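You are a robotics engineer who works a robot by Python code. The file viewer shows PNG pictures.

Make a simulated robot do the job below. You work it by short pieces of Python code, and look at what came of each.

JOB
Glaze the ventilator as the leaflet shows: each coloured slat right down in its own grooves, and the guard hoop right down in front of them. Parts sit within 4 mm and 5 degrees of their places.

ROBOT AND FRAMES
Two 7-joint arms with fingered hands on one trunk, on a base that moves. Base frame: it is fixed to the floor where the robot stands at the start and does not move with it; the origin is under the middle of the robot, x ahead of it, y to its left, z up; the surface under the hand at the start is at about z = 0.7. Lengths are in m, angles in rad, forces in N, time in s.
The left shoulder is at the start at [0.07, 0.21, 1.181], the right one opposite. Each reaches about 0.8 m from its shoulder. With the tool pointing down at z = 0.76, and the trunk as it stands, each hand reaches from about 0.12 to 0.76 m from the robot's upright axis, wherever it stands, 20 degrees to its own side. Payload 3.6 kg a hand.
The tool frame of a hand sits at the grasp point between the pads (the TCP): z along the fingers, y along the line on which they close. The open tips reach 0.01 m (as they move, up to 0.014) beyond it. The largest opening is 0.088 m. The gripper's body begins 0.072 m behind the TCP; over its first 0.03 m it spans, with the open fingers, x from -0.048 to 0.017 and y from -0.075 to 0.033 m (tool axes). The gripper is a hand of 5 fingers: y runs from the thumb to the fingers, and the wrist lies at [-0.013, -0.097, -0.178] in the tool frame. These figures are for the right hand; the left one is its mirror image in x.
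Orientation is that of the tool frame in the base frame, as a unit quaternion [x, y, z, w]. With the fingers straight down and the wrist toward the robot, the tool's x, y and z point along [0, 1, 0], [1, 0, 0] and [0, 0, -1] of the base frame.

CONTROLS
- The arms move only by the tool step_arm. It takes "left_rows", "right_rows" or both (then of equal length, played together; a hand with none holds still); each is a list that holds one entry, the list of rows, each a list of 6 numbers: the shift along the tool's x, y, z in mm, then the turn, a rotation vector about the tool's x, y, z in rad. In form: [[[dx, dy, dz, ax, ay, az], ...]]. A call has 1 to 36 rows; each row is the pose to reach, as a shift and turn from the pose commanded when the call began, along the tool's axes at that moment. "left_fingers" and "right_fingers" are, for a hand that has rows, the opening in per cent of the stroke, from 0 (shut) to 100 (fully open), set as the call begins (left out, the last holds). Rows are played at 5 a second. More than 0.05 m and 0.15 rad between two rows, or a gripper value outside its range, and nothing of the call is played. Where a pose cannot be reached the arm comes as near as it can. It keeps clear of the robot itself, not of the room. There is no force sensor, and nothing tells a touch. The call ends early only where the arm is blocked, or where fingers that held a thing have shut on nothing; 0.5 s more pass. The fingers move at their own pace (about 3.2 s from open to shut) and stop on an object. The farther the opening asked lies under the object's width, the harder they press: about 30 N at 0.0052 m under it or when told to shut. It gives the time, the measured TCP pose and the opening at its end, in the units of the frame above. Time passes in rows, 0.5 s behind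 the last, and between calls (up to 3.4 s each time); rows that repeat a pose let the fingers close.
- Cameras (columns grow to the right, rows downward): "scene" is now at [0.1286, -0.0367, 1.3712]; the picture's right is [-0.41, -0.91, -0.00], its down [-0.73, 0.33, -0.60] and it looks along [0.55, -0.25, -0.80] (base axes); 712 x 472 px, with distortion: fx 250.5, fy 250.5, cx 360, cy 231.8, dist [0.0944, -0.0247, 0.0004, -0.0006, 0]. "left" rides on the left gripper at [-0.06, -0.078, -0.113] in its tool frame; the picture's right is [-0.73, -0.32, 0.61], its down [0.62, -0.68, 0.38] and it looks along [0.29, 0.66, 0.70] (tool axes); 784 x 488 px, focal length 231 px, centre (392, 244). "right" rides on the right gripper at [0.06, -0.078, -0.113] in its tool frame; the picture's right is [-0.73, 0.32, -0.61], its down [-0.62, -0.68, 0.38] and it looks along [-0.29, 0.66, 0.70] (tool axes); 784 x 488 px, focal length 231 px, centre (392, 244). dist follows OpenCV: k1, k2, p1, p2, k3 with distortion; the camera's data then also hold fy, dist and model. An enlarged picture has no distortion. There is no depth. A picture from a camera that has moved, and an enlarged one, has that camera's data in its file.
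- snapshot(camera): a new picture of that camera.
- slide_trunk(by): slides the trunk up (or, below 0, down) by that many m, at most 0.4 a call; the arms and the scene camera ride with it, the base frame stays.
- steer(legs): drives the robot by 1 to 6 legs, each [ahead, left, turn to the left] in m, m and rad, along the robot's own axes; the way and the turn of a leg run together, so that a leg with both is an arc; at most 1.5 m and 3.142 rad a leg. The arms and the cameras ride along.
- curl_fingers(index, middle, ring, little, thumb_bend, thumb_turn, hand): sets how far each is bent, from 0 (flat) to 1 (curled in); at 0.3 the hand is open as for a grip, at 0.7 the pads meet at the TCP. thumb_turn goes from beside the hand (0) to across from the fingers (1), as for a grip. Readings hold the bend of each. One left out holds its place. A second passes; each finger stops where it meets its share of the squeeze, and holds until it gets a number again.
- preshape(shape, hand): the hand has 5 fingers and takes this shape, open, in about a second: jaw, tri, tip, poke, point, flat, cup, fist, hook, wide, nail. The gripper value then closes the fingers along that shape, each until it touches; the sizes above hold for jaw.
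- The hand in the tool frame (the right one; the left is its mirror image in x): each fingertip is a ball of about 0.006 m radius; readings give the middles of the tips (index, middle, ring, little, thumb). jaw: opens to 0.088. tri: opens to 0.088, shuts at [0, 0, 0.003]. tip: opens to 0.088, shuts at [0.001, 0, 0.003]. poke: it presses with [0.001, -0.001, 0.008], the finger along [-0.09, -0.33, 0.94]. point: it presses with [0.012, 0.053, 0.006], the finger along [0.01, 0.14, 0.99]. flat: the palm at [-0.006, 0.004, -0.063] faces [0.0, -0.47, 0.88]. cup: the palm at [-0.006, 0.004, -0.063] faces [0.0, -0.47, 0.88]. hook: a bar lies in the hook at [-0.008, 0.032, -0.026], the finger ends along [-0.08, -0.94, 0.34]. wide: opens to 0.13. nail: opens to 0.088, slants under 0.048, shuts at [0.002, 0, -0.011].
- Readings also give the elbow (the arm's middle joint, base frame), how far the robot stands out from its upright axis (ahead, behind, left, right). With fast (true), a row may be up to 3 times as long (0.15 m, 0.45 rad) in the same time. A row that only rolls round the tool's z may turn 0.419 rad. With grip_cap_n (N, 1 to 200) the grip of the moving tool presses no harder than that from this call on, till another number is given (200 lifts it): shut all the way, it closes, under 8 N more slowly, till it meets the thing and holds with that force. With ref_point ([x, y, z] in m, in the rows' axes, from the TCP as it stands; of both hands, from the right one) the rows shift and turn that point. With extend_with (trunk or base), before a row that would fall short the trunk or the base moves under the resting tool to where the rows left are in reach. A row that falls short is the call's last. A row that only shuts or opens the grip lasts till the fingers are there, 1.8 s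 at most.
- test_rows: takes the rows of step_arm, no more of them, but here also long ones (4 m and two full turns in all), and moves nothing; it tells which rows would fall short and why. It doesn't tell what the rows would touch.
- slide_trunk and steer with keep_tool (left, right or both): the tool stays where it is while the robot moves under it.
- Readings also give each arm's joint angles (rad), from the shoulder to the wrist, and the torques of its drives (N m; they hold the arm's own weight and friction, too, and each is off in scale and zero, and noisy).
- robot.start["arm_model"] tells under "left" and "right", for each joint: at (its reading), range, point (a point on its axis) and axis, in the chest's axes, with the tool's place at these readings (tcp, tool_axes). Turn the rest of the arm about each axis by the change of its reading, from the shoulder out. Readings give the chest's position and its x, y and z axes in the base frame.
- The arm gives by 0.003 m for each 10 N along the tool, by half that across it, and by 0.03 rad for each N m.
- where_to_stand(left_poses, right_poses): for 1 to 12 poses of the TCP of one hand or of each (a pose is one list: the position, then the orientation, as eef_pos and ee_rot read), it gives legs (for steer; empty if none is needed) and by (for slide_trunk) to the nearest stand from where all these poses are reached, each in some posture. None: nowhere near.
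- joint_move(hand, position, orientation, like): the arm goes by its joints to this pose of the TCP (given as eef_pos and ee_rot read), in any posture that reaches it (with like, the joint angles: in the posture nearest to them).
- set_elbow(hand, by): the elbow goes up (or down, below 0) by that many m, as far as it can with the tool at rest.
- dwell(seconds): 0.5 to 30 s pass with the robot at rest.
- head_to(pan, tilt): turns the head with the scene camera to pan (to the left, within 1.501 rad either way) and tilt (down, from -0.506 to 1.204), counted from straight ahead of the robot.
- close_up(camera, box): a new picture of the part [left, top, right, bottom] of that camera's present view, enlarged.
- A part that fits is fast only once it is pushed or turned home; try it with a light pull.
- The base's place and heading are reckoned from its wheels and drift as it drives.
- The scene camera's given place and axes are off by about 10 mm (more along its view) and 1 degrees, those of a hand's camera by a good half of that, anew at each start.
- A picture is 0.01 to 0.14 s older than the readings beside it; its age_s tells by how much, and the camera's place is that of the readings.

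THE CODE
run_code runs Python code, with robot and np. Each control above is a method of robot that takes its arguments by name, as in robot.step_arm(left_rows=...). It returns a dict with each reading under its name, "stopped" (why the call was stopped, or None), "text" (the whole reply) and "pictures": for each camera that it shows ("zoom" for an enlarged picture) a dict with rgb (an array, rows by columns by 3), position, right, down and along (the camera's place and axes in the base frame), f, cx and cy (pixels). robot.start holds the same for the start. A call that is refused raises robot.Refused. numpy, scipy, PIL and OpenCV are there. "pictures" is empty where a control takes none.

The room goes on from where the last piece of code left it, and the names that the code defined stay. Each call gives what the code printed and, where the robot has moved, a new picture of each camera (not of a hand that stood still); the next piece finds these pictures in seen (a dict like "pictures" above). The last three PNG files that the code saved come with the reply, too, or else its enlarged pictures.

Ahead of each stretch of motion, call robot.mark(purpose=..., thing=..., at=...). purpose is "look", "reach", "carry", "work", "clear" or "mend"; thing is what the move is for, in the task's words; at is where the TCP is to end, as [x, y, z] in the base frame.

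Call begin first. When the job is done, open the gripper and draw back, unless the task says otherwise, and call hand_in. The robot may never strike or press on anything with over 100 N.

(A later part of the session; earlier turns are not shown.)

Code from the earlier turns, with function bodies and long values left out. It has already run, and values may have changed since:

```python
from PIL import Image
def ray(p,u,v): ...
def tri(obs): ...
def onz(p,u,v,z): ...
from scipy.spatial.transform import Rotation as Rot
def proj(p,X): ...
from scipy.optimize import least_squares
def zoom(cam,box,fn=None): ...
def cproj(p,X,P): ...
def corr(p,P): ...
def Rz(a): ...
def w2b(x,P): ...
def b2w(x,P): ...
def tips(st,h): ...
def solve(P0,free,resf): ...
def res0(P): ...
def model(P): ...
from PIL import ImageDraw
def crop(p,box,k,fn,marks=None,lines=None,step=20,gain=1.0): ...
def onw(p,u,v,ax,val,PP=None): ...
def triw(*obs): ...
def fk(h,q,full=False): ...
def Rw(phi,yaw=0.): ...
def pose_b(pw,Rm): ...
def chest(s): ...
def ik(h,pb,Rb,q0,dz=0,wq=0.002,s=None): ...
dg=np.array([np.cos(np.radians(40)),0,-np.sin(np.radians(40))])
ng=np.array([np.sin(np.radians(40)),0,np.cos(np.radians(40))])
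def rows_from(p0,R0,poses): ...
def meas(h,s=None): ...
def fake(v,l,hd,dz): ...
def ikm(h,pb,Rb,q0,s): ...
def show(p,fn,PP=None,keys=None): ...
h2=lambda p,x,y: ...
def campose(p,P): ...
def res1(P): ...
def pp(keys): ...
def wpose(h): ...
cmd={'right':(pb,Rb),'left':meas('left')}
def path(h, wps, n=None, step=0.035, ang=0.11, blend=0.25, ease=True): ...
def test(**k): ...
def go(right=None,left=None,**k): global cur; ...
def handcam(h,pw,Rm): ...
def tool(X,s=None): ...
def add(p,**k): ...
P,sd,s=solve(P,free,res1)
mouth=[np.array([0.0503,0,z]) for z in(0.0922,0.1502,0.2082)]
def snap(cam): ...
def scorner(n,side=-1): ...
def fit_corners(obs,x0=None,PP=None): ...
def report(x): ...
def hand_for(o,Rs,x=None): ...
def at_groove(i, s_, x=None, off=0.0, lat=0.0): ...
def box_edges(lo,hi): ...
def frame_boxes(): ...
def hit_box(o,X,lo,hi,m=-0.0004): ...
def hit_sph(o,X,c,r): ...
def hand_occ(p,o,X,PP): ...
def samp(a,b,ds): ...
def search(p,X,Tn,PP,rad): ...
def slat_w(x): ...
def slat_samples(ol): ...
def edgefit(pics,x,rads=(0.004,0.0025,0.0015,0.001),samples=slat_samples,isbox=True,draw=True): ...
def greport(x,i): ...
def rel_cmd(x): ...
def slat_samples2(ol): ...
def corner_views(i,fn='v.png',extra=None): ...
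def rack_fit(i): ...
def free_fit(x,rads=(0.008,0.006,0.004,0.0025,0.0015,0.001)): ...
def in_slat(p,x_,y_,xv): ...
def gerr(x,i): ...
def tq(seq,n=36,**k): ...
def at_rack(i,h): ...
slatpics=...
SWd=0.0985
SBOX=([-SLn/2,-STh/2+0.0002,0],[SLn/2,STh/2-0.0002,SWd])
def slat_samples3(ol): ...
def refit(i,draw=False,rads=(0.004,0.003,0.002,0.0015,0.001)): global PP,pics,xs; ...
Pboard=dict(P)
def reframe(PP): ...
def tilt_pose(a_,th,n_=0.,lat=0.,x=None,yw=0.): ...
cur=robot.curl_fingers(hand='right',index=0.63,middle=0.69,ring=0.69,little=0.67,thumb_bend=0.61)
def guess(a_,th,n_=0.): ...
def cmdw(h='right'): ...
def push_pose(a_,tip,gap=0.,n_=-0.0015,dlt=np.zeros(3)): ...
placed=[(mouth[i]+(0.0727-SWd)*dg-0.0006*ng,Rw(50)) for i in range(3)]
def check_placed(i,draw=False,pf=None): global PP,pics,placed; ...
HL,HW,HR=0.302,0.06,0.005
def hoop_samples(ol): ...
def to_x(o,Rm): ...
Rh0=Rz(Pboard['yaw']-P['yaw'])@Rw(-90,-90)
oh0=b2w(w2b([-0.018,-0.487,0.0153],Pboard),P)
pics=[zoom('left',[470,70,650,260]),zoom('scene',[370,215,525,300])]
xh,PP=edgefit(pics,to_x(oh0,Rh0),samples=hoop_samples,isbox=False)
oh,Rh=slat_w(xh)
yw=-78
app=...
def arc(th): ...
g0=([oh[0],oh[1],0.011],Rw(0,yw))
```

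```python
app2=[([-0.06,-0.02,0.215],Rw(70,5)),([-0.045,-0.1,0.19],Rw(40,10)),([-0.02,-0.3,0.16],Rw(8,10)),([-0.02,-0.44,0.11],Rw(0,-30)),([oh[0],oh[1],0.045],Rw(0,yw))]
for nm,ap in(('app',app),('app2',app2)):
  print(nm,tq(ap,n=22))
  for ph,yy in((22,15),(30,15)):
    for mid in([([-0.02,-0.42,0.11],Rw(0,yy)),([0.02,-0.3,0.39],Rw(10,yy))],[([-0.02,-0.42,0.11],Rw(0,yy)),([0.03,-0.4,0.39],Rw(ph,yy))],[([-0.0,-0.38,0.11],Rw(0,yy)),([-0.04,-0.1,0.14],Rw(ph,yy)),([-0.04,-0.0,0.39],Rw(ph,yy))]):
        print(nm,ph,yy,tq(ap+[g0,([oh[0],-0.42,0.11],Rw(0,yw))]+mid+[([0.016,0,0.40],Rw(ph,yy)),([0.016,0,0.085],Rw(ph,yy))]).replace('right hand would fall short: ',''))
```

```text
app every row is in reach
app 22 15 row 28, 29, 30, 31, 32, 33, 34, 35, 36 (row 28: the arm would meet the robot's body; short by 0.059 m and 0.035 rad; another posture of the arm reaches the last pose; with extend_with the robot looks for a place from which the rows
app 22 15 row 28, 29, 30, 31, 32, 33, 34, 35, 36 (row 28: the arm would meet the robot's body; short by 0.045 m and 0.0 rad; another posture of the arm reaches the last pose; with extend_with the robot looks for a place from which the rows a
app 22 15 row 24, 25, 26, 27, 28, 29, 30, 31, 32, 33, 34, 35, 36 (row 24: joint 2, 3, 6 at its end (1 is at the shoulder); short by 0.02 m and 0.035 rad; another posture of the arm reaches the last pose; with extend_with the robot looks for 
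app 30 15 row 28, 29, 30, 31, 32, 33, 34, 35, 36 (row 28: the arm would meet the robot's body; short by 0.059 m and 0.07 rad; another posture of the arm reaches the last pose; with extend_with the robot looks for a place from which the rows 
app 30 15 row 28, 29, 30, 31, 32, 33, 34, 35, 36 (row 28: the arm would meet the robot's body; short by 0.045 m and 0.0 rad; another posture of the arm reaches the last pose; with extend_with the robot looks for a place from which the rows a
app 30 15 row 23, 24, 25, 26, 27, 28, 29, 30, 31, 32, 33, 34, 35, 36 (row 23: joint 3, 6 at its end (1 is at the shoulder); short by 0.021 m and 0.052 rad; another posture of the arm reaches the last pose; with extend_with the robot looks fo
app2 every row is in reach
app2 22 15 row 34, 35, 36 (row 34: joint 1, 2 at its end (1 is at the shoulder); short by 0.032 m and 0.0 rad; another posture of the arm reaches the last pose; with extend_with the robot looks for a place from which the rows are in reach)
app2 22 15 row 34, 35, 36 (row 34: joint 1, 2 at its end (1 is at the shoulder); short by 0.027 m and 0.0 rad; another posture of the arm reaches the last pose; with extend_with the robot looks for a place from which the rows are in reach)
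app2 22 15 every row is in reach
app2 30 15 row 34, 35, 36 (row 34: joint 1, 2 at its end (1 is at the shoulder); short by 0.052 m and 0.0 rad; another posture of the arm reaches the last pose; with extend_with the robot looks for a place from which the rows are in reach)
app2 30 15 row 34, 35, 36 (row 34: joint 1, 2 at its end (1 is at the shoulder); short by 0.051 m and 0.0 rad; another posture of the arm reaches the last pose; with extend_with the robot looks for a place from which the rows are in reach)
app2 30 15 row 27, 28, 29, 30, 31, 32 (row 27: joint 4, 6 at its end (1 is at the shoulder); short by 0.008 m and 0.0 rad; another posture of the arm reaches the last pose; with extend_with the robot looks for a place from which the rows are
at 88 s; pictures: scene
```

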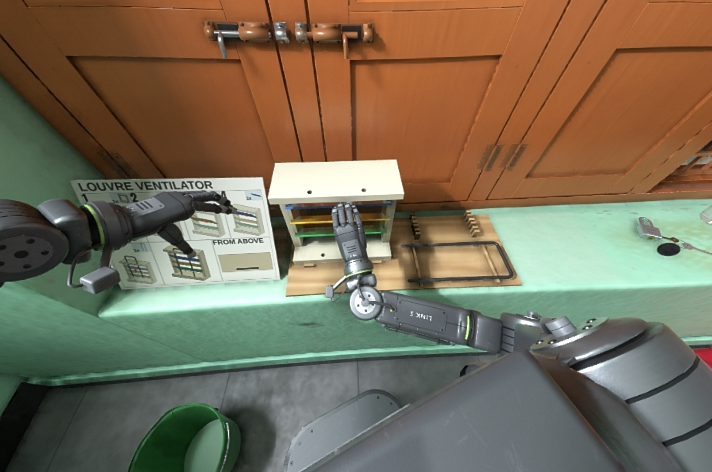

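```python
robot.mark(purpose='reach',thing='guard hoop',at=pose_b(*g0)[0].tolist())
pt=path('right',app2,step=0.04,ang=0.115);print(len(pt))
r=test(right=pt)
if 'every row is in reach' in r['text']:
    go(right=pt,right_fingers=32)
    pics=[zoom('left',[470,50,670,250]),zoom('scene',[370,215,540,310]),zoom('right',[150,200,600,488])]
    xh,PP=edgefit(pics,to_x(oh,Rh),samples=hoop_samples,isbox=False);print(slat_w(xh),xh[:3]*1000)
    print(tq([arc(t) for t in(0,15,30,45,60,75,90)]))
```

```text
31
every row is in reach
right fingertips at the last pose, as now bent (base frame): [[0.395, -0.472, 0.753], [0.381, -0.47, 0.753], [0.367, -0.468, 0.756], [0.355, -0.468, 0.767], [0.4, -0.411, 0.754]]
right at [-0.0202 -0.4861  0.0436] err mm [-0.4849  0.5329 -1.4046] rot [-0.0031  0.0033  0.0014] w 0.0287 q [-0.335, 1.091, 0.017, 1.58, 0.442, -1.408, 1.876] tq [4.1, 11.06, 4.94, 1.84, -0.53, -0.18, 0.08]
tips [[0.005, 0.0198, 0.0027], [-0.0097, 0.0198, 0.0025], [-0.0227, 0.0216, 0.0009], [-0.0346, 0.0219, -0.0114], [0.0, -0.021, 0.0022]] [0.58, 0.57, 0.57, 0.58, 0.57, 1.0]
t 95.6 stopped None chest [0.0789, 0.1686, 1.1802]
[('left', 0, 286, 0.14), ('left', 1, 344, 0.28), ('scene', 0, 95, 0.27), ('scene', 1, 303, 0.29), ('right', 1, 104, 0.5)]
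cam shifts [[-1.2, -2.0, 0.1, -1.0, 2.2, 1.2], [-0.4, -0.3, -0.8, 0.1, -0.3, 0.3], [-0.6, -0.3, -0.7, -0.2, 0.5, -0.6]]
(array([-0.0194, -0.4875,  0.0147]), array([[ 1.    ,  0.0077,  0.0051],
       [-0.005 , -0.0041,  1.    ],
       [ 0.0077, -1.    , -0.0041]])) [ 0.5645  1.5062 28.9462]
every row is in reach
at 96 s; pictures: scene, right, fit.png
```

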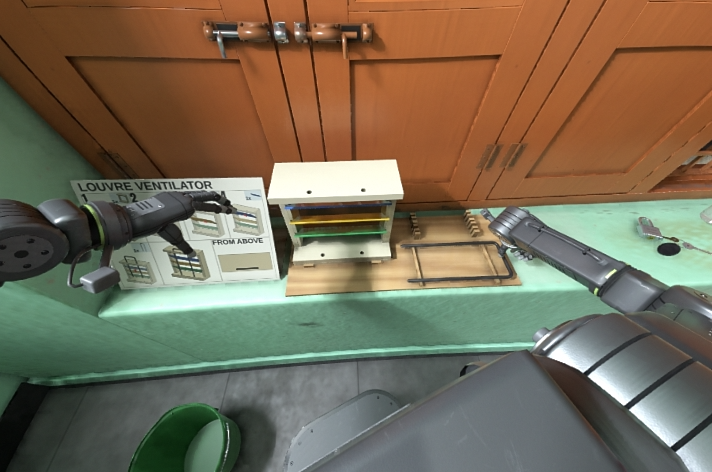

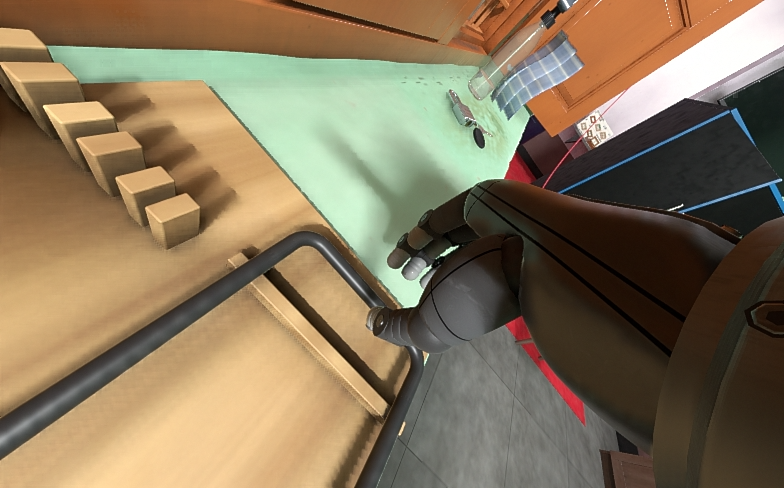

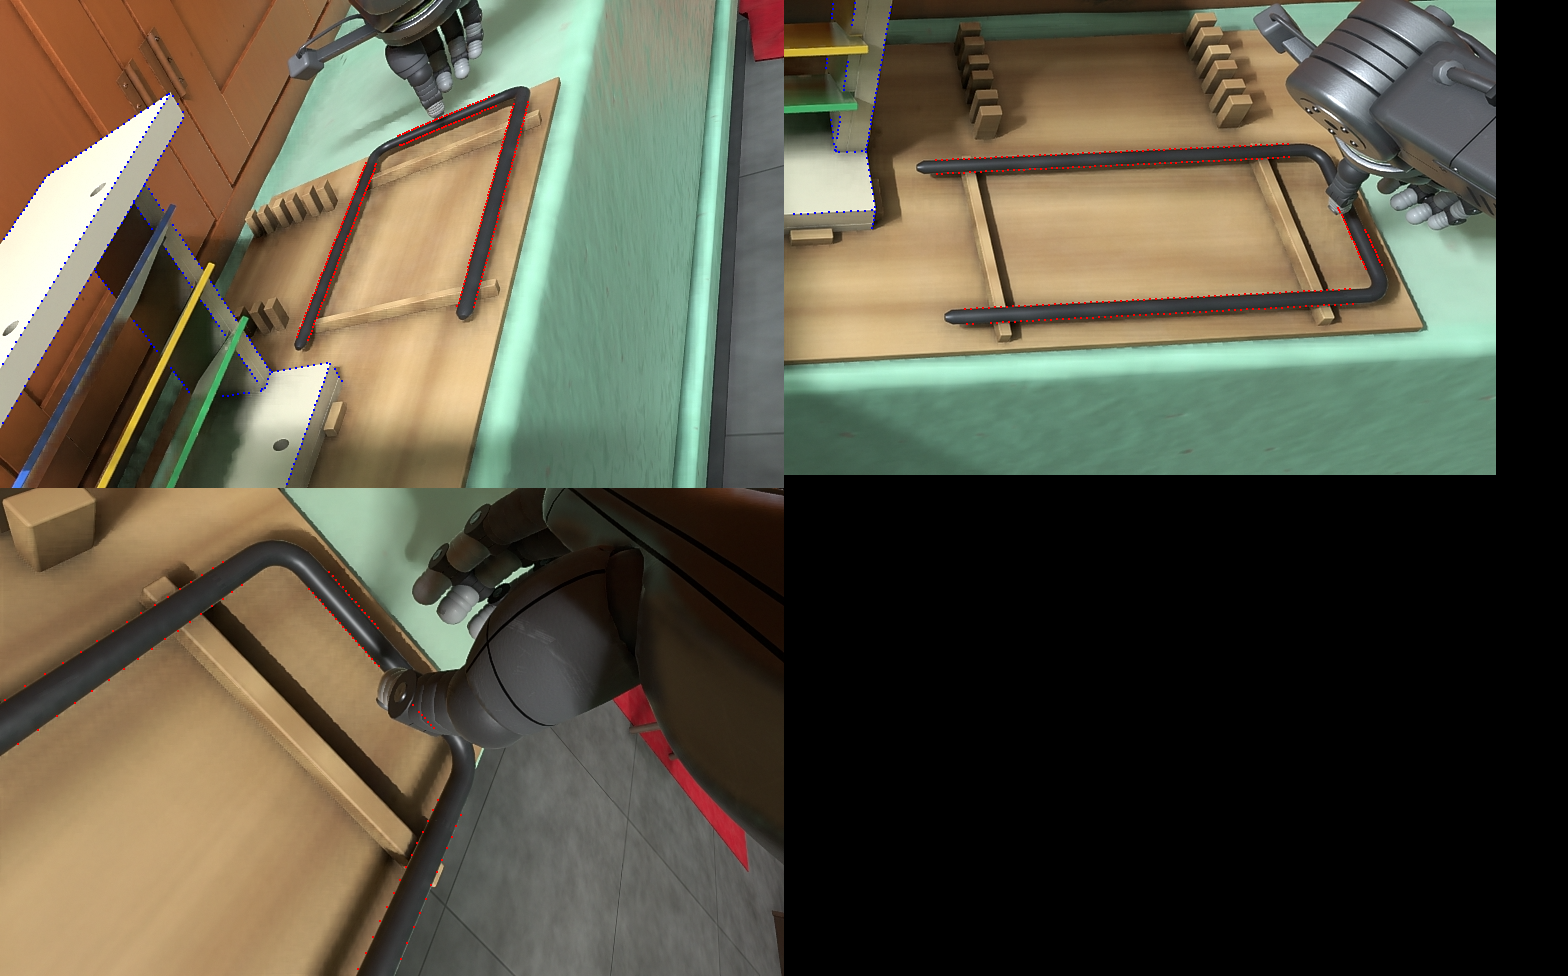

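```python
gp=np.array([oh[0]+0.002,oh[1]-0.0007,0.0118])
go(right=path('right',[(gp,Rw(0,yw))],n=5))
go(right=[cmd['right'],cmd['right']],right_fingers=0)
def hpics(): 
    so,sR=slat_w(xh);out=[]
    for cam in('left','scene'):
        f_=snap(cam);uv=cproj(f_,w2b(np.array([so+sR@[sx*HW,0,z] for sx in(1,-1) for z in(0,HL)]),P),P);lo=np.maximum(uv.min(0)-30,0);hi=np.minimum(uv.max(0)+30,f_['rgb'].shape[1::-1])
        out.append(zoom(cam,[lo[0],lo[1],hi[0],hi[1]]))
    return out+[zoom('right',[100,160,560,488])]
xh=to_x(oh,Rh);pics=hpics()
xh,PP=edgefit(pics,xh,rads=(0.006,0.004,0.003,0.002,0.001),samples=hoop_samples,isbox=False);print(slat_w(xh),xh[:3]*1000)
zoom('right',[320,200,480,360],'a.png');zoom('scene',[470,220,550,290],'b.png');
```

```text
right at [-0.0153 -0.4867  0.011 ] err mm [ 2.354   0.6287 -0.8046] rot [-0.0031  0.0033  0.0014] w 0.0287 q [-0.215, 1.108, -0.192, 1.466, 0.454, -1.311, 1.943] tq [4.48, 11.63, 4.65, 0.99, -0.53, -0.08, 0.08]
tips [[0.005, 0.0198, 0.0027], [-0.0097, 0.0198, 0.0025], [-0.0227, 0.0216, 0.0009], [-0.0346, 0.0219, -0.0114], [0.0, -0.021, 0.0022]] [0.58, 0.57, 0.57, 0.58, 0.57, 1.0]
t 97.0 stopped None chest [0.0791, 0.1682, 1.1811]
right at [-0.0155 -0.4871  0.0107] err mm [ 2.2174  0.1477 -1.1046] rot [-0.0031  0.0033  0.0053] w 0.0 q [-0.218, 1.11, -0.19, 1.468, 0.454, -1.307, 1.943] tq [4.21, 13.3, 5.78, 1.64, -0.53, -0.31, 0.14]
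tips [[0.005, 0.0047, 0.0027], [-0.0101, -0.0024, -0.0005], [-0.023, -0.0025, 0.0003], [-0.0365, 0.0018, -0.0111], [0.0011, -0.0014, 0.0001]] [0.7, 0.73, 0.72, 0.72, 0.7, 1.0]
t 100.1 stopped None chest [0.0792, 0.1679, 1.1811]
[('left', 0, 207, 0.2), ('left', 1, 286, 0.28), ('scene', 0, 96, 0.22), ('scene', 1, 258, 0.22), ('right', 1, 58, 0.53)]
cam shifts [[-0.7, -2.3, 0.1, -1.5, 1.5, -0.0], [-0.4, -1.8, 0.4, 11.3, -1.2, 1.3], [-1.2, 23.2, 14.4, 29.1, 3.1, -0.8]]
(array([-0.0172, -0.4812,  0.021 ]), array([[ 1.    , -0.0009, -0.0026],
       [ 0.0026, -0.0196,  0.9998],
       [-0.0009, -0.9998, -0.0196]])) [ -0.4487  -6.1428 -10.3646]
at 100 s; pictures: scene, right, fit.png, a.png, b.png
```

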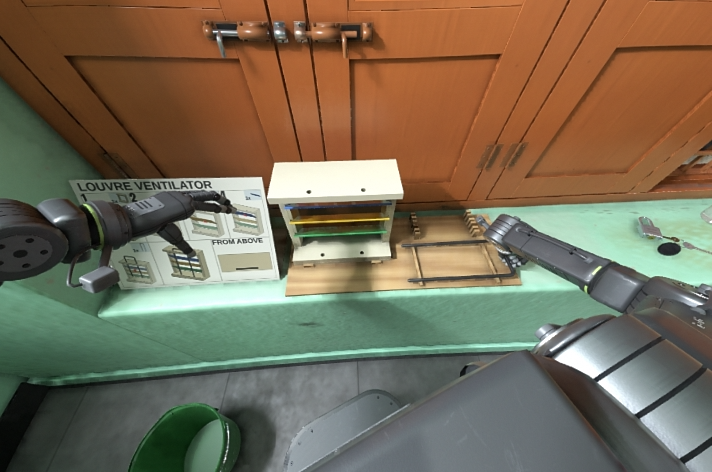

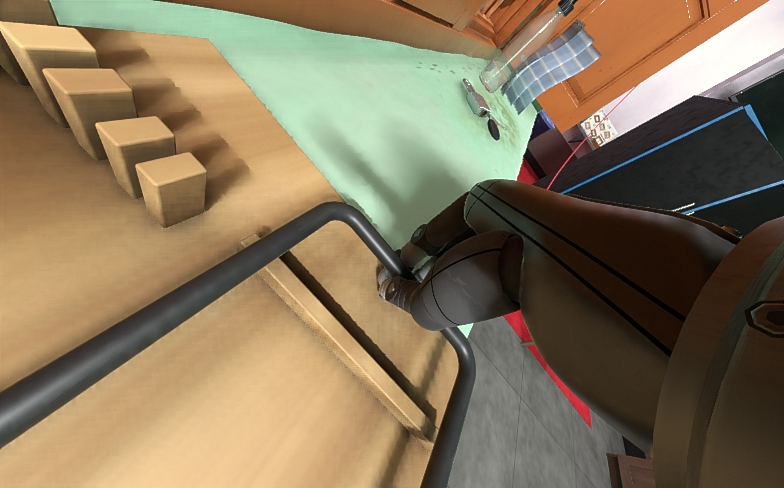

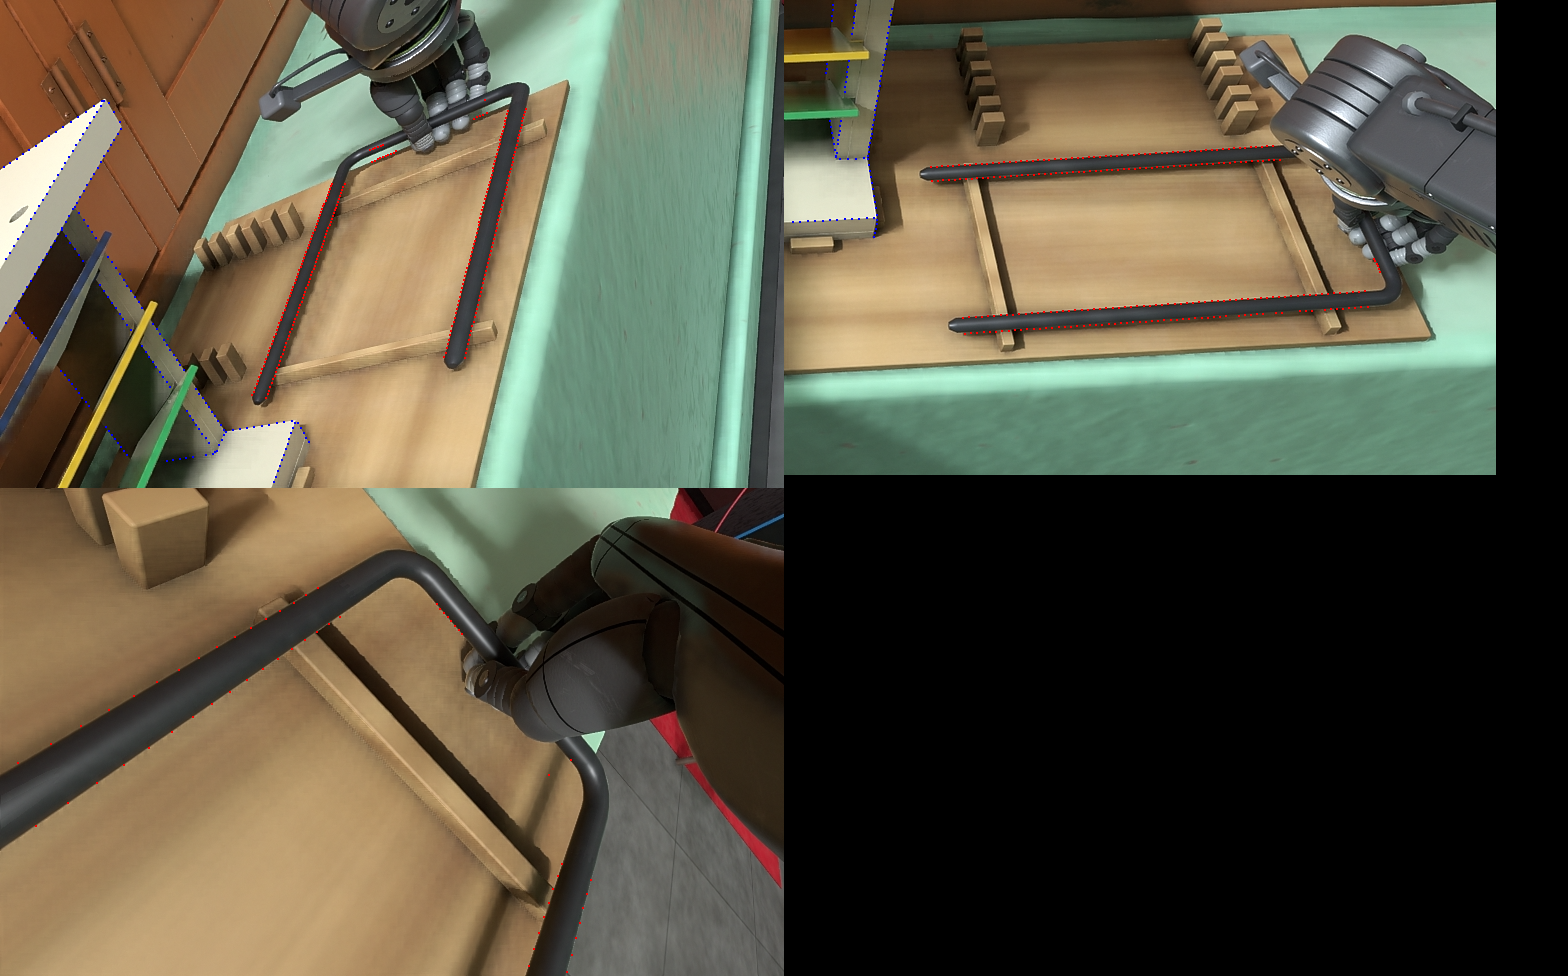

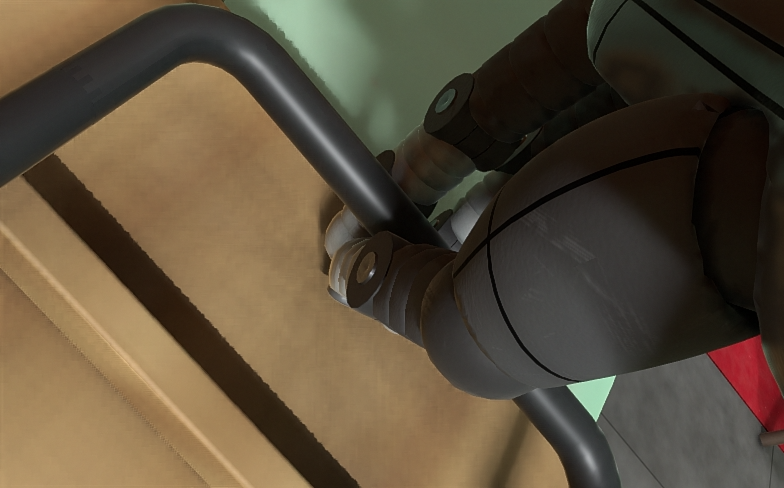

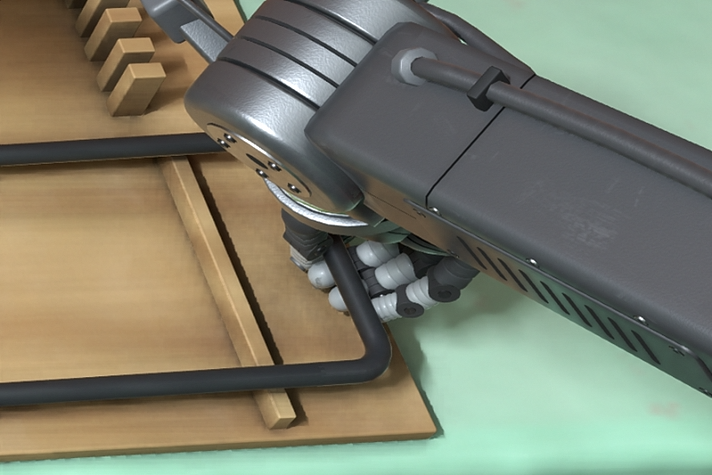

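```python
def arc(th): 
    t=np.radians(th);return (np.array([gp[0]-0.002,-0.187-0.302*np.cos(t)-0.004*np.sin(t),0.003+0.302*np.sin(t)-0.010]),Rw(0,yw))
robot.mark(purpose='carry',thing='guard hoop',at=w2b([0.016,0,0.30],P).tolist())
pt=[pose_b(*arc(t)) for t in(5,7.5,11,15,19,23.5,28,32.5,37,41,44,45.5)]
r=test(right=pt+[pose_b(*arc(t)) for t in range(50,91,5)])
if 'every row is in reach' in r['text']:
    go(right=pt)
    pc,_=wpose('right');xh=to_x(pc+[0,0,0.011],Rw(-90+45.5,-90));pics=hpics()
    xh,PP=edgefit(pics,xh,rads=(0.006,0.004,0.003,0.002,0.001),samples=hoop_samples,isbox=False);so,sR=slat_w(xh);print(so,sR,xh[:3]*1000,so+sR@[HW,0,HL],so+sR@[-HW,0,HL])
```

```text
every row is in reach
right fingertips at the last pose, as now bent (base frame): [[0.505, -0.171, 1.003], [0.491, -0.162, 1.006], [0.478, -0.161, 1.006], [0.465, -0.163, 1.017], [0.502, -0.164, 1.006]]
right at [-0.0194 -0.4003  0.2084] err mm [ 0.2881  1.2547 -0.0062] rot [-0.0025  0.0013  0.0014] w 0.0 q [-0.396, 2.094, -0.271, 2.023, 1.211, -1.194, 2.454] tq [6.57, 9.96, 4.41, -1.39, -0.36, -0.4, 0.03]
tips [[0.0057, 0.0039, 0.004], [-0.009, -0.0055, -0.0008], [-0.0217, -0.0049, -0.0021], [-0.0366, -0.0003, -0.0109], [0.0014, -0.002, 0.0005]] [0.69, 0.74, 0.74, 0.73, 0.73, 1.0]
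t 103.8 stopped None chest [0.0782, 0.1684, 1.1806]
[('left', 0, 301, 0.17), ('left', 1, 268, 0.19), ('scene', 0, 189, 0.13), ('scene', 1, 259, 0.2), ('right', 1, 88, 1.08)]
cam shifts [[-0.9, -2.6, 0.2, -2.2, 1.9, 0.9], [2.4, 5.9, 3.5, -0.3, -0.5, 65.0], [-0.8, -0.9, 0.3, -1.1, 0.9, -0.7]]
[-0.0219 -0.4018  0.222 ] [[ 0.9997 -0.0166  0.0173]
 [-0.0239 -0.737   0.6754]
 [ 0.0016 -0.6756 -0.7372]] [ -2.7607   0.9788 -13.5696] [ 0.0433 -0.1992 -0.0006] [-0.0766 -0.1964 -0.0008]
at 104 s; pictures: scene, right, fit.png
```

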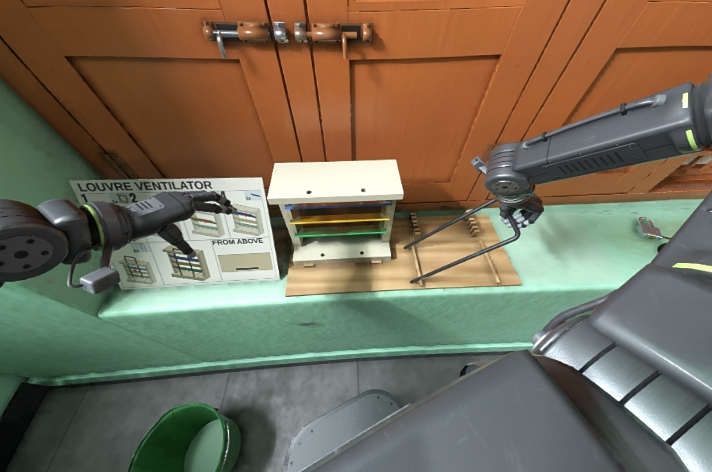

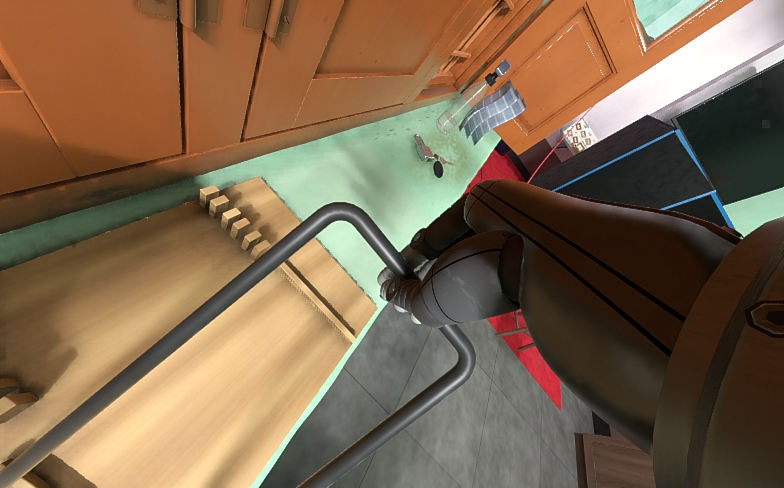

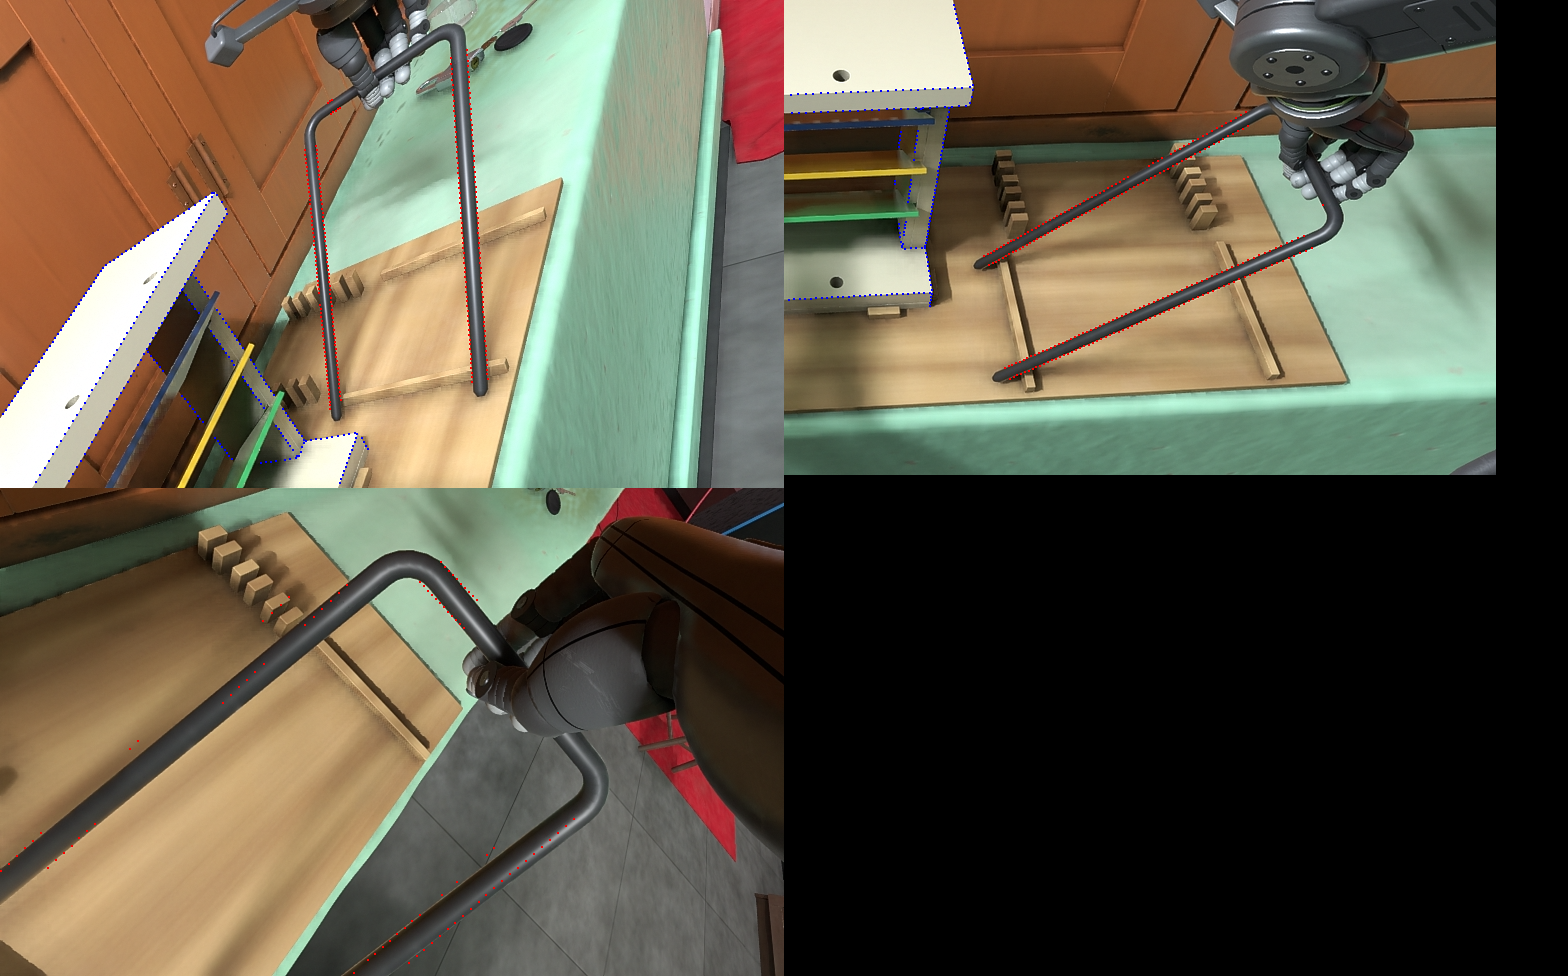

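```python
def arc(th): 
    t=np.radians(th);return (np.array([gp[0]-0.001,-0.197-0.302*np.cos(t),0.002+0.302*np.sin(t)-0.0135]),Rw(0,yw))
base_=[arc(t) for t in(55,65,75,88)]+[([-0.019,-0.205,0.32],Rw(0,yw))]
for ph,yy in((22,12),(12,12),(30,12)):
    for nm,mid in(('direct',[([-0.02,-0.2,0.385],Rw(0,yw+15))]),('front',[([-0.04,-0.2,0.385],Rw(0,yw+20)),([-0.03,-0.08,0.385],Rw(ph/2,-10))]),('late',[([-0.02,-0.2,0.385],Rw(0,yw)),([0.016,-0.03,0.385],Rw(0,-40))]),('early',[([-0.02,-0.24,0.385],Rw(0,-20))])):
        print(ph,yy,nm,tq(base_+mid+[([0.016,0,0.385],Rw(ph,yy)),([0.016,0,0.075],Rw(ph,yy))]).replace('right hand would fall short: ','')[:200])
```

```text
22 12 direct row 30, 31, 32, 33, 34, 35, 36 (row 30: joint 1, 2 at its end (1 is at the shoulder); short by 0.015 m and 0.0 rad; another posture of the arm reaches the last pose; with extend_with the robot looks f
22 12 front row 30, 31, 32, 33, 34, 35, 36 (row 30: joint 1, 2 at its end (1 is at the shoulder); short by 0.015 m and 0.0 rad; another posture of the arm reaches the last pose; with extend_with the robot looks f
22 12 late row 11, 12, 13, 14, 15, 16, 17, 18, 19, 20, 30, 31, 32, 33, 34, 35, 36 (row 11: joint 2, 6 at its end (1 is at the shoulder); short by 0.022 m and 0.017 rad; another posture of the arm reaches the las
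22 12 early row 30, 31, 32, 33, 34, 35, 36 (row 30: joint 1, 2 at its end (1 is at the shoulder); short by 0.009 m and 0.0 rad; another posture of the arm reaches the last pose; with extend_with the robot looks f
12 12 direct row 31, 32, 33, 34, 35, 36 (row 31: joint 1, 2 at its end (1 is at the shoulder); short by 0.02 m and 0.0 rad; another posture of the arm reaches the last pose; with extend_with the robot looks for a 
12 12 front row 31, 32, 33, 34, 35, 36 (row 31: joint 1, 2 at its end (1 is at the shoulder); short by 0.02 m and 0.0 rad; another posture of the arm reaches the last pose; with extend_with the robot looks for a 
12 12 late row 11, 12, 13, 14, 15, 16, 17, 18, 19, 31, 32, 33, 34, 35, 36 (row 11: joint 2, 6 at its end (1 is at the shoulder); short by 0.02 m and 0.0 rad; another posture of the arm reaches the last pose; wit
12 12 early row 31, 32, 33, 34, 35, 36 (row 31: joint 1, 2 at its end (1 is at the shoulder); short by 0.013 m and 0.0 rad; another posture of the arm reaches the last pose; with extend_with the robot looks for a
30 12 direct row 29, 30, 31, 32, 33, 34, 35, 36 (row 29: joint 1, 2, 6 at its end (1 is at the shoulder); short by 0.011 m and 0.0 rad; another posture of the arm reaches the last pose; with extend_with the robot 
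30 12 front row 29, 30, 31, 32, 33, 34, 35, 36 (row 29: joint 1, 2, 6 at its end (1 is at the shoulder); short by 0.01 m and 0.0 rad; another posture of the arm reaches the last pose; with extend_with the robot l
30 12 late row 11, 12, 13, 14, 15, 16, 17, 18, 19, 20, 30, 31, 32, 33, 34, 35, 36 (row 11: joint 2, 6 at its end (1 is at the shoulder); short by 0.027 m and 0.017 rad; another posture of the arm reaches the las
30 12 early row 29, 30, 31, 32, 33, 34, 35, 36 (row 29: joint 1, 2, 6 at its end (1 is at the shoulder); short by 0.007 m and 0.0 rad; another posture of the arm reaches the last pose; with extend_with the robot
at 104 s; pictures: scene
```

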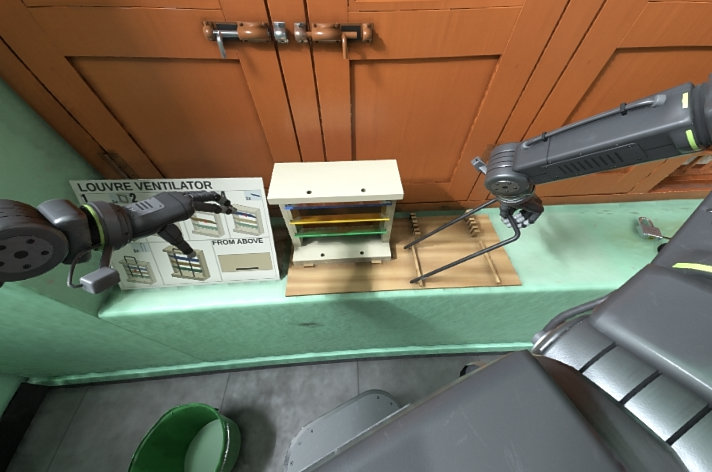

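```python
pt=[pose_b(*arc(t)) for t in(49,52.5,57,62,67,72,77,81.5,85,87.5)]+[pose_b([-0.019,-0.204,z],Rw(0,yw)) for z in(0.295,0.305,0.315,0.32)]
r=test(right=pt)
if 'every row is in reach' in r['text']:
    go(right=pt)
    zoom('left',[400,20,640,230],'a.png');zoom('scene',[340,100,500,300],'b.png');zoom('right',[300,180,500,380],'c.png');
```

```text
every row is in reach
right fingertips at the last pose, as now bent (base frame): [[0.501, -0.183, 1.027], [0.489, -0.172, 1.032], [0.476, -0.17, 1.033], [0.461, -0.173, 1.042], [0.498, -0.177, 1.03]]
right at [-0.0193 -0.2031  0.3202] err mm [-0.3201  0.8784  0.1954] rot [-0.0006  0.0019  0.0034] w 0.0 q [-0.536, 2.56, 0.281, 2.077, 1.791, -1.368, 2.597] tq [11.29, 4.31, 3.53, -3.84, -0.55, -0.67, 0.03]
tips [[0.0044, 0.003, 0.0039], [-0.009, -0.0055, -0.0008], [-0.0222, -0.0064, -0.0034], [-0.0366, -0.0003, -0.0109], [-0.0004, -0.0018, 0.001]] [0.7, 0.74, 0.74, 0.73, 0.73, 1.0]
t 107.5 stopped None chest [0.0812, 0.1693, 1.18]
at 108 s; pictures: scene, right, a.png, b.png, c.png
```

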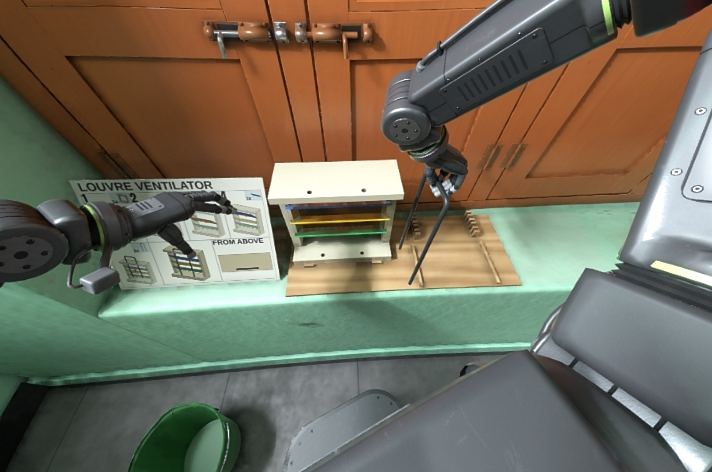

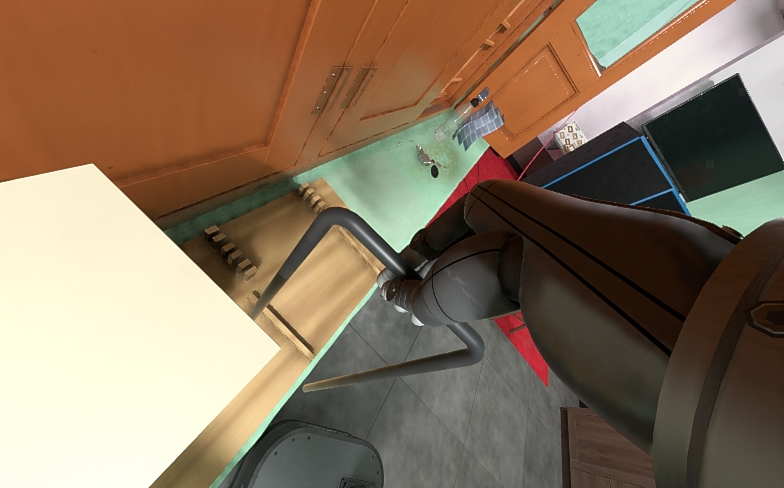

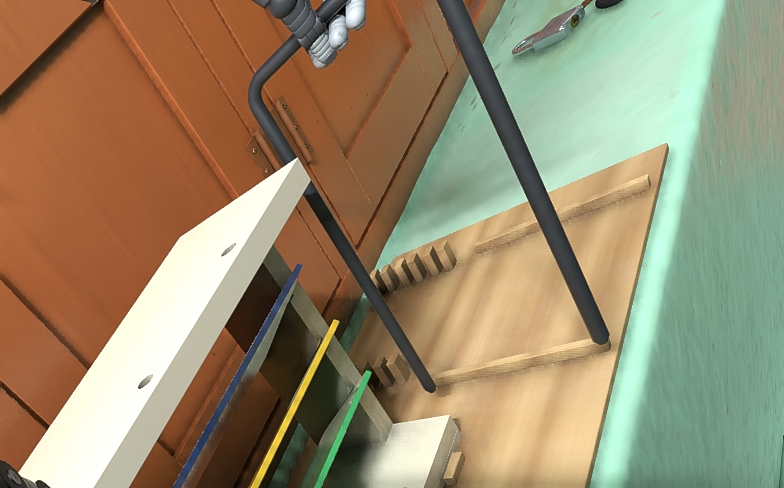

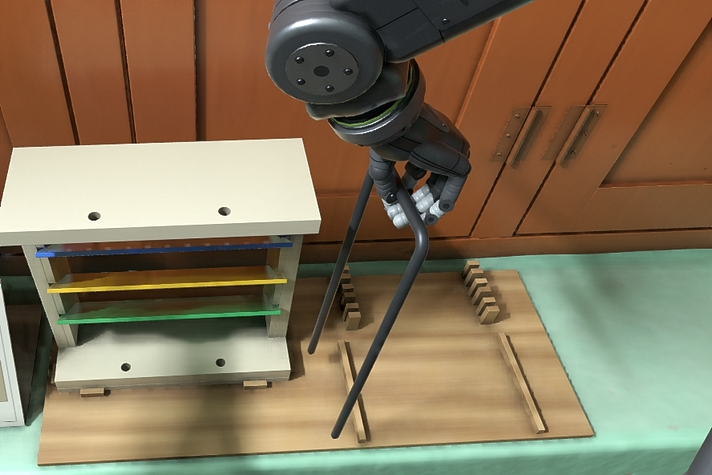

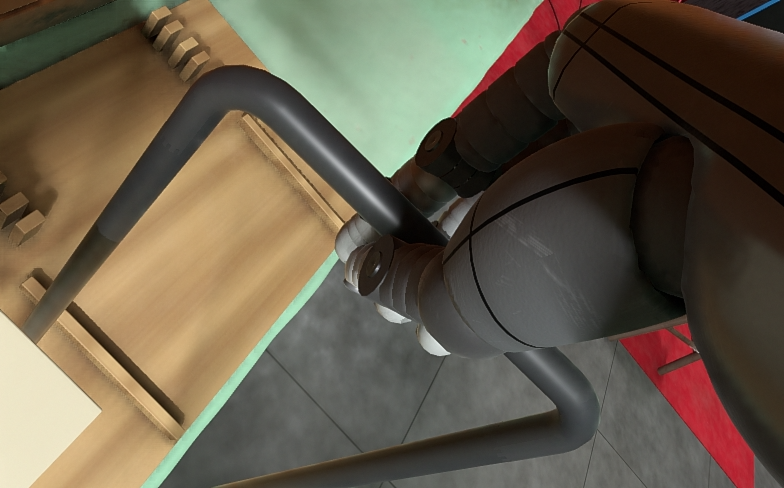

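```python
def hoopfit(pics,x,rads=(0.004,0.003,0.002,0.0015,0.001),draw=True):
    cams=sorted({p['cam'] for p in pics});z=np.r_[x,np.zeros(6*len(cams))];x0=np.array(x)
    for p in pics: p['id']='t'+p['cam']
    def mk(z):
        PP=dict(P)
        for k,c in enumerate(cams):
            for i in range(6): PP['t'+c+str(i)]=z[6+6*k+i]
        return PP
    FB=frame_boxes();S=[samp(a,b,0.005) for bx in FB for a,b,_,_ in box_edges(*bx) if not(a[2]==0 and b[2]==0)]
    FX=np.concatenate([q[0] for q in S]);FT=np.concatenate([q[1] for q in S])
    for rad in rads:
        PP=mk(z);so,sR=slat_w(z[:6]);M=[]
        for p in pics:
            o=b2w(campose(p,PP)[0],P)
            def vis(X,own):
                occ=hand_occ(p,o,X,PP)
                for bx in FB: occ|=hit_box(o,X,*bx,m=(0.001 if own else -0.0003))
                for a,Rm in placed: occ|=hit_box((o-a)@Rm,(X-a)@Rm,*SBOX,m=0.002)
                return ~occ
            k=vis(FX,False);i,q,n=search(p,FX[k],FT[k],PP,min(rad,0.003));M.append((p,0,FX[k][i],q,n))
            X,Tn=hoop_samples((o-so)@sR);k=vis(X@sR.T+so,True);i,q,n=search(p,X[k]@sR.T+so,Tn[k]@sR.T,PP,rad);M.append((p,1,X[k][i],q,n))
        def f(z,split=False):
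            PP=mk(z);so,sR=slat_w(z[:6]);r=[]
            for p,kind,X,q,n in M:
                r.append(((cproj(p,w2b(X@sR.T+so if kind else X,P),PP)-q)*n).sum(1) if len(X) else np.zeros(0))
            if split: return r
            return np.concatenate(r+[np.tile(z[6:]/np.tile([.001]*3+[.002]*3,len(cams)),200)/8,(z[:6]-x0)/np.array([.02]*3+[.2]*3)])
        z=least_squares(f,z,loss='cauchy',f_scale=max(1,rad*1000),x_scale=0.01,max_nfev=25).x
    print([(m_[0]['cam'],m_[1],len(r),round(float(np.median(abs(r))),2)) for m_,r in zip(M,f(z,True)) if len(r)]);print('cam shifts',np.round(z[6:].reshape(-1,6)*1000,1).tolist())
    PP=mk(z);so,sR=slat_w(z[:6]);sheet=Image.new('RGB',(1568,488*((len(pics)+1)//2)))
    for k,p in enumerate(pics):
        im=Image.fromarray(p['rgb']);d=ImageDraw.Draw(im)
        for m_ in M:
            if m_[0] is p and len(m_[2]):
                for u,v in cproj(p,w2b(m_[2]@sR.T+so if m_[1] else m_[2],P),PP): d.rectangle([u,v,u+1,v+1],fill='red' if m_[1] else 'blue')
        for u,v in cproj(p,w2b([so+sR@[s_*HW,0,HL] for s_ in(1,-1)],P),PP): d.ellipse([u-2,v-2,u+2,v+2],outline='lime')
        sheet.paste(im,(784*(k%2),488*(k//2)))
    if draw: sheet.save('fit.png')
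    print('in hand',z[:3]*1000,np.degrees(z[3:6]));print('bar',so*1000,'tips',1000*(so+sR@[HW,0,HL]),1000*(so+sR@[-HW,0,HL]),'legs dir',sR[:,2],'yaw',np.degrees(np.arctan2(-sR[0,0],sR[1,0])))
    return z[:6],PP
a=zoom('left',[400,20,640,230]);b=zoom('scene',[340,100,500,300]);c=snap('right')
t1=triw((a,432,391),(b,311,352));t2=triw((a,604,344),(b,334,437),(c,305,388));print(t1,t2)
pc,_=wpose('right');o=pc+[-0.002,0,0.0135];zz=(t1[0]+t2[0])/2-o;zz/=np.linalg.norm(zz);xx=t1[0]-t2[0];xx-=zz*(xx@zz);xx/=np.linalg.norm(xx)
xh=to_x(o,np.stack([xx,np.cross(zz,xx),zz],1));pics=hpics();xh,PP=hoopfit(pics,xh)
```

```text
(array([ 0.0188, -0.1759,  0.0335]), array([1., 1.])) (array([-0.1019, -0.1835,  0.0389]), array([1.1, 1.5, 1.3]))
[('left', 0, 307, 0.24), ('left', 1, 257, 0.39), ('scene', 0, 398, 0.2), ('scene', 1, 247, 0.51), ('right', 0, 35, 0.24), ('right', 1, 238, 0.41)]
cam shifts [[-1.2, -0.5, 1.0, -0.6, -0.2, 1.1], [-0.9, 0.3, -1.5, -1.2, -1.2, -0.8], [-0.2, -0.3, 0.0, -0.4, 0.2, -0.7]]
in hand [ -3.147   -0.7975 -11.1546] [ 5.3079 -2.8571  8.7994]
bar [ -22.5432 -203.0003  331.3561] tips [  18.0054 -173.8813   27.5274] [-101.5614 -181.2509   34.5615] legs dir [-0.0637  0.0842 -0.9944] yaw -86.47298878161138
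at 108 s; pictures: fit.png
```

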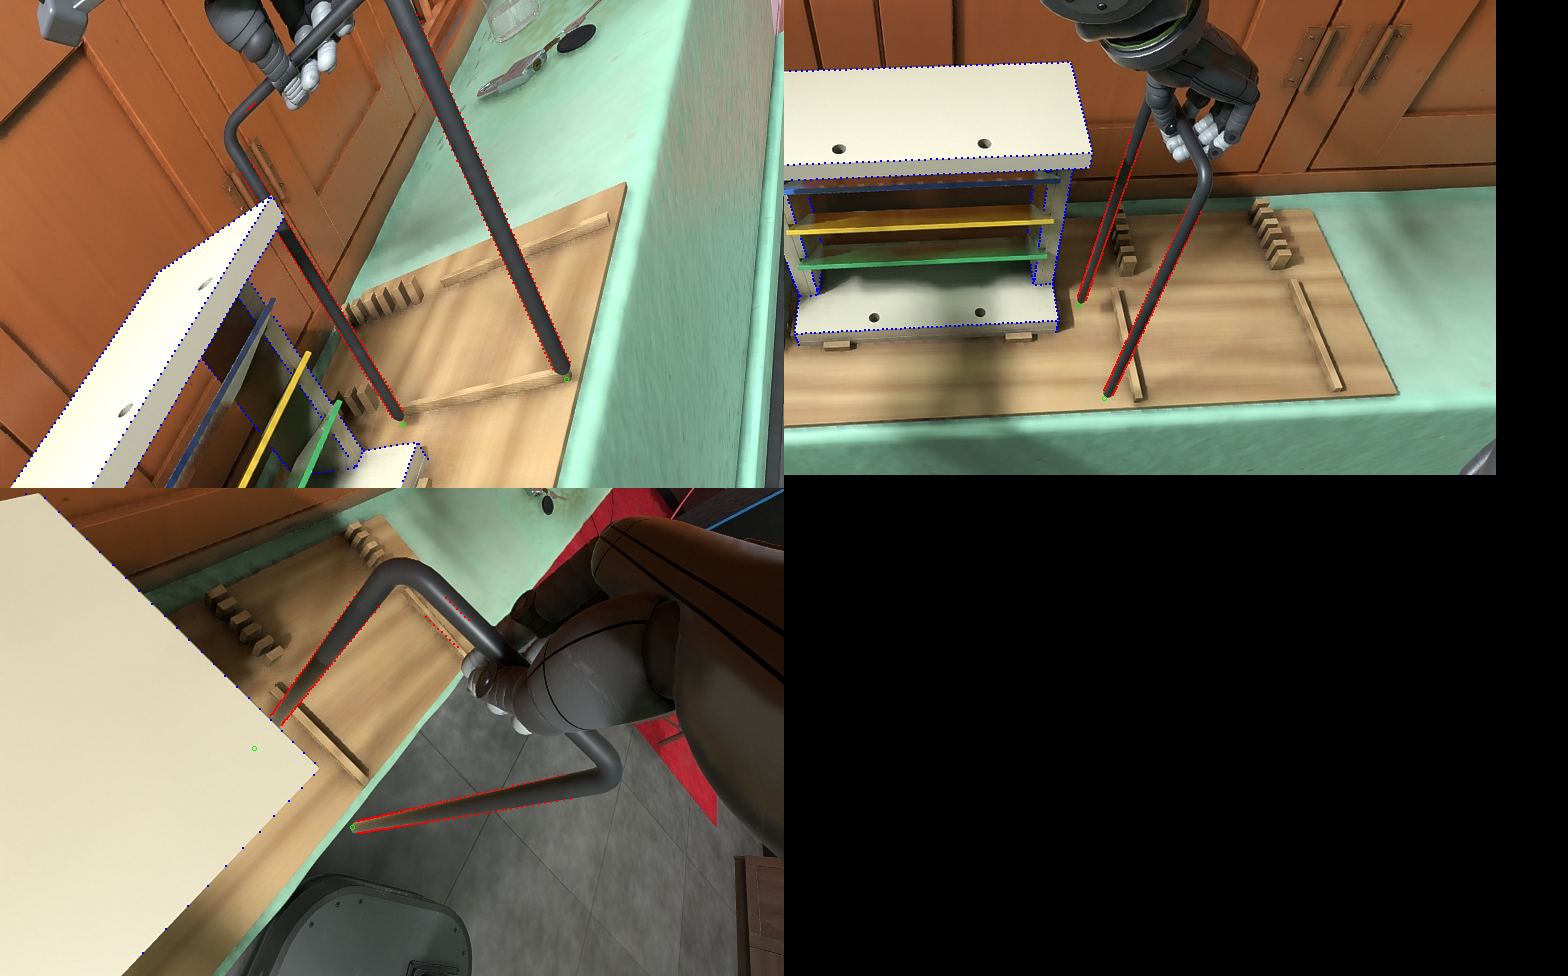

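```python
xh[2]-=0.004;xh,PP=hoopfit(pics,xh,draw=False)
def trunk(by):
    global cur
    z0=cur['chest position'][2];cur=robot.slide_trunk(by=float(by))
    for h in cmd: cmd[h]=(cmd[h][0]+[0,0,by],cmd[h][1])
    print('trunk',cur['chest position'][2]-z0,cur['stopped'],cur['trunk travel left (down, up)'],'t',cur['time'],'err',1000*(meas('right')[0]-cmd['right'][0])@Rz(P['yaw']),wpose('right')[0],cur['right_joint torques'])
print(cur['trunk travel left (down, up)'])
trunk(0.22)
pics=hpics();xh,PP=hoopfit(pics,xh)
```

```text
[('left', 0, 307, 0.22), ('left', 1, 260, 0.39), ('scene', 0, 398, 0.19), ('scene', 1, 243, 0.53), ('right', 0, 35, 0.2), ('right', 1, 236, 0.41)]
cam shifts [[-1.2, -0.5, 1.0, -0.8, -0.1, 1.1], [-0.7, 0.2, -2.0, -0.8, -0.8, -0.8], [-0.2, -0.4, 0.1, -0.4, 0.2, -0.8]]
in hand [ -2.844   -0.2831 -17.9541] [ 5.2763 -2.8506  8.809 ]
bar [ -22.1253 -203.4352  338.1551] tips [  18.4827 -174.4852   34.3181] [-101.0865 -181.8324   41.3345] legs dir [-0.0635  0.0837 -0.9945] yaw -86.48375793702279
[-0.717, 0.223]
trunk 0.22050000000000014 None [-0.937, 0.003] t 110.9 err [ 1.661  -0.9313  0.0954] [-0.0173 -0.2049  0.5401] [10.97, 4.59, 3.87, -3.68, -0.47, -0.67, 0.06]
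[('left', 0, 70, 0.18), ('left', 1, 271, 0.34), ('scene', 0, 428, 0.17), ('scene', 1, 245, 0.24), ('right', 0, 61, 0.21), ('right', 1, 277, 0.35)]
cam shifts [[-0.0, 0.3, 1.0, -0.6, -1.1, 1.5], [0.3, 0.6, -2.6, -1.6, -0.6, -2.0], [0.2, 0.0, 0.7, -0.4, -0.1, -0.4]]
in hand [ -3.9413  -1.5467 -16.8114] [ 5.3883 -3.6133  9.7813]
bar [ -21.4858 -204.2422  556.9144] tips [  15.2976 -176.0565  252.519 ] [-104.265  -181.4386  261.226 ] legs dir [-0.0762  0.0844 -0.9935] yaw -87.4225727101138
at 111 s; pictures: scene, right, left, fit.png
```

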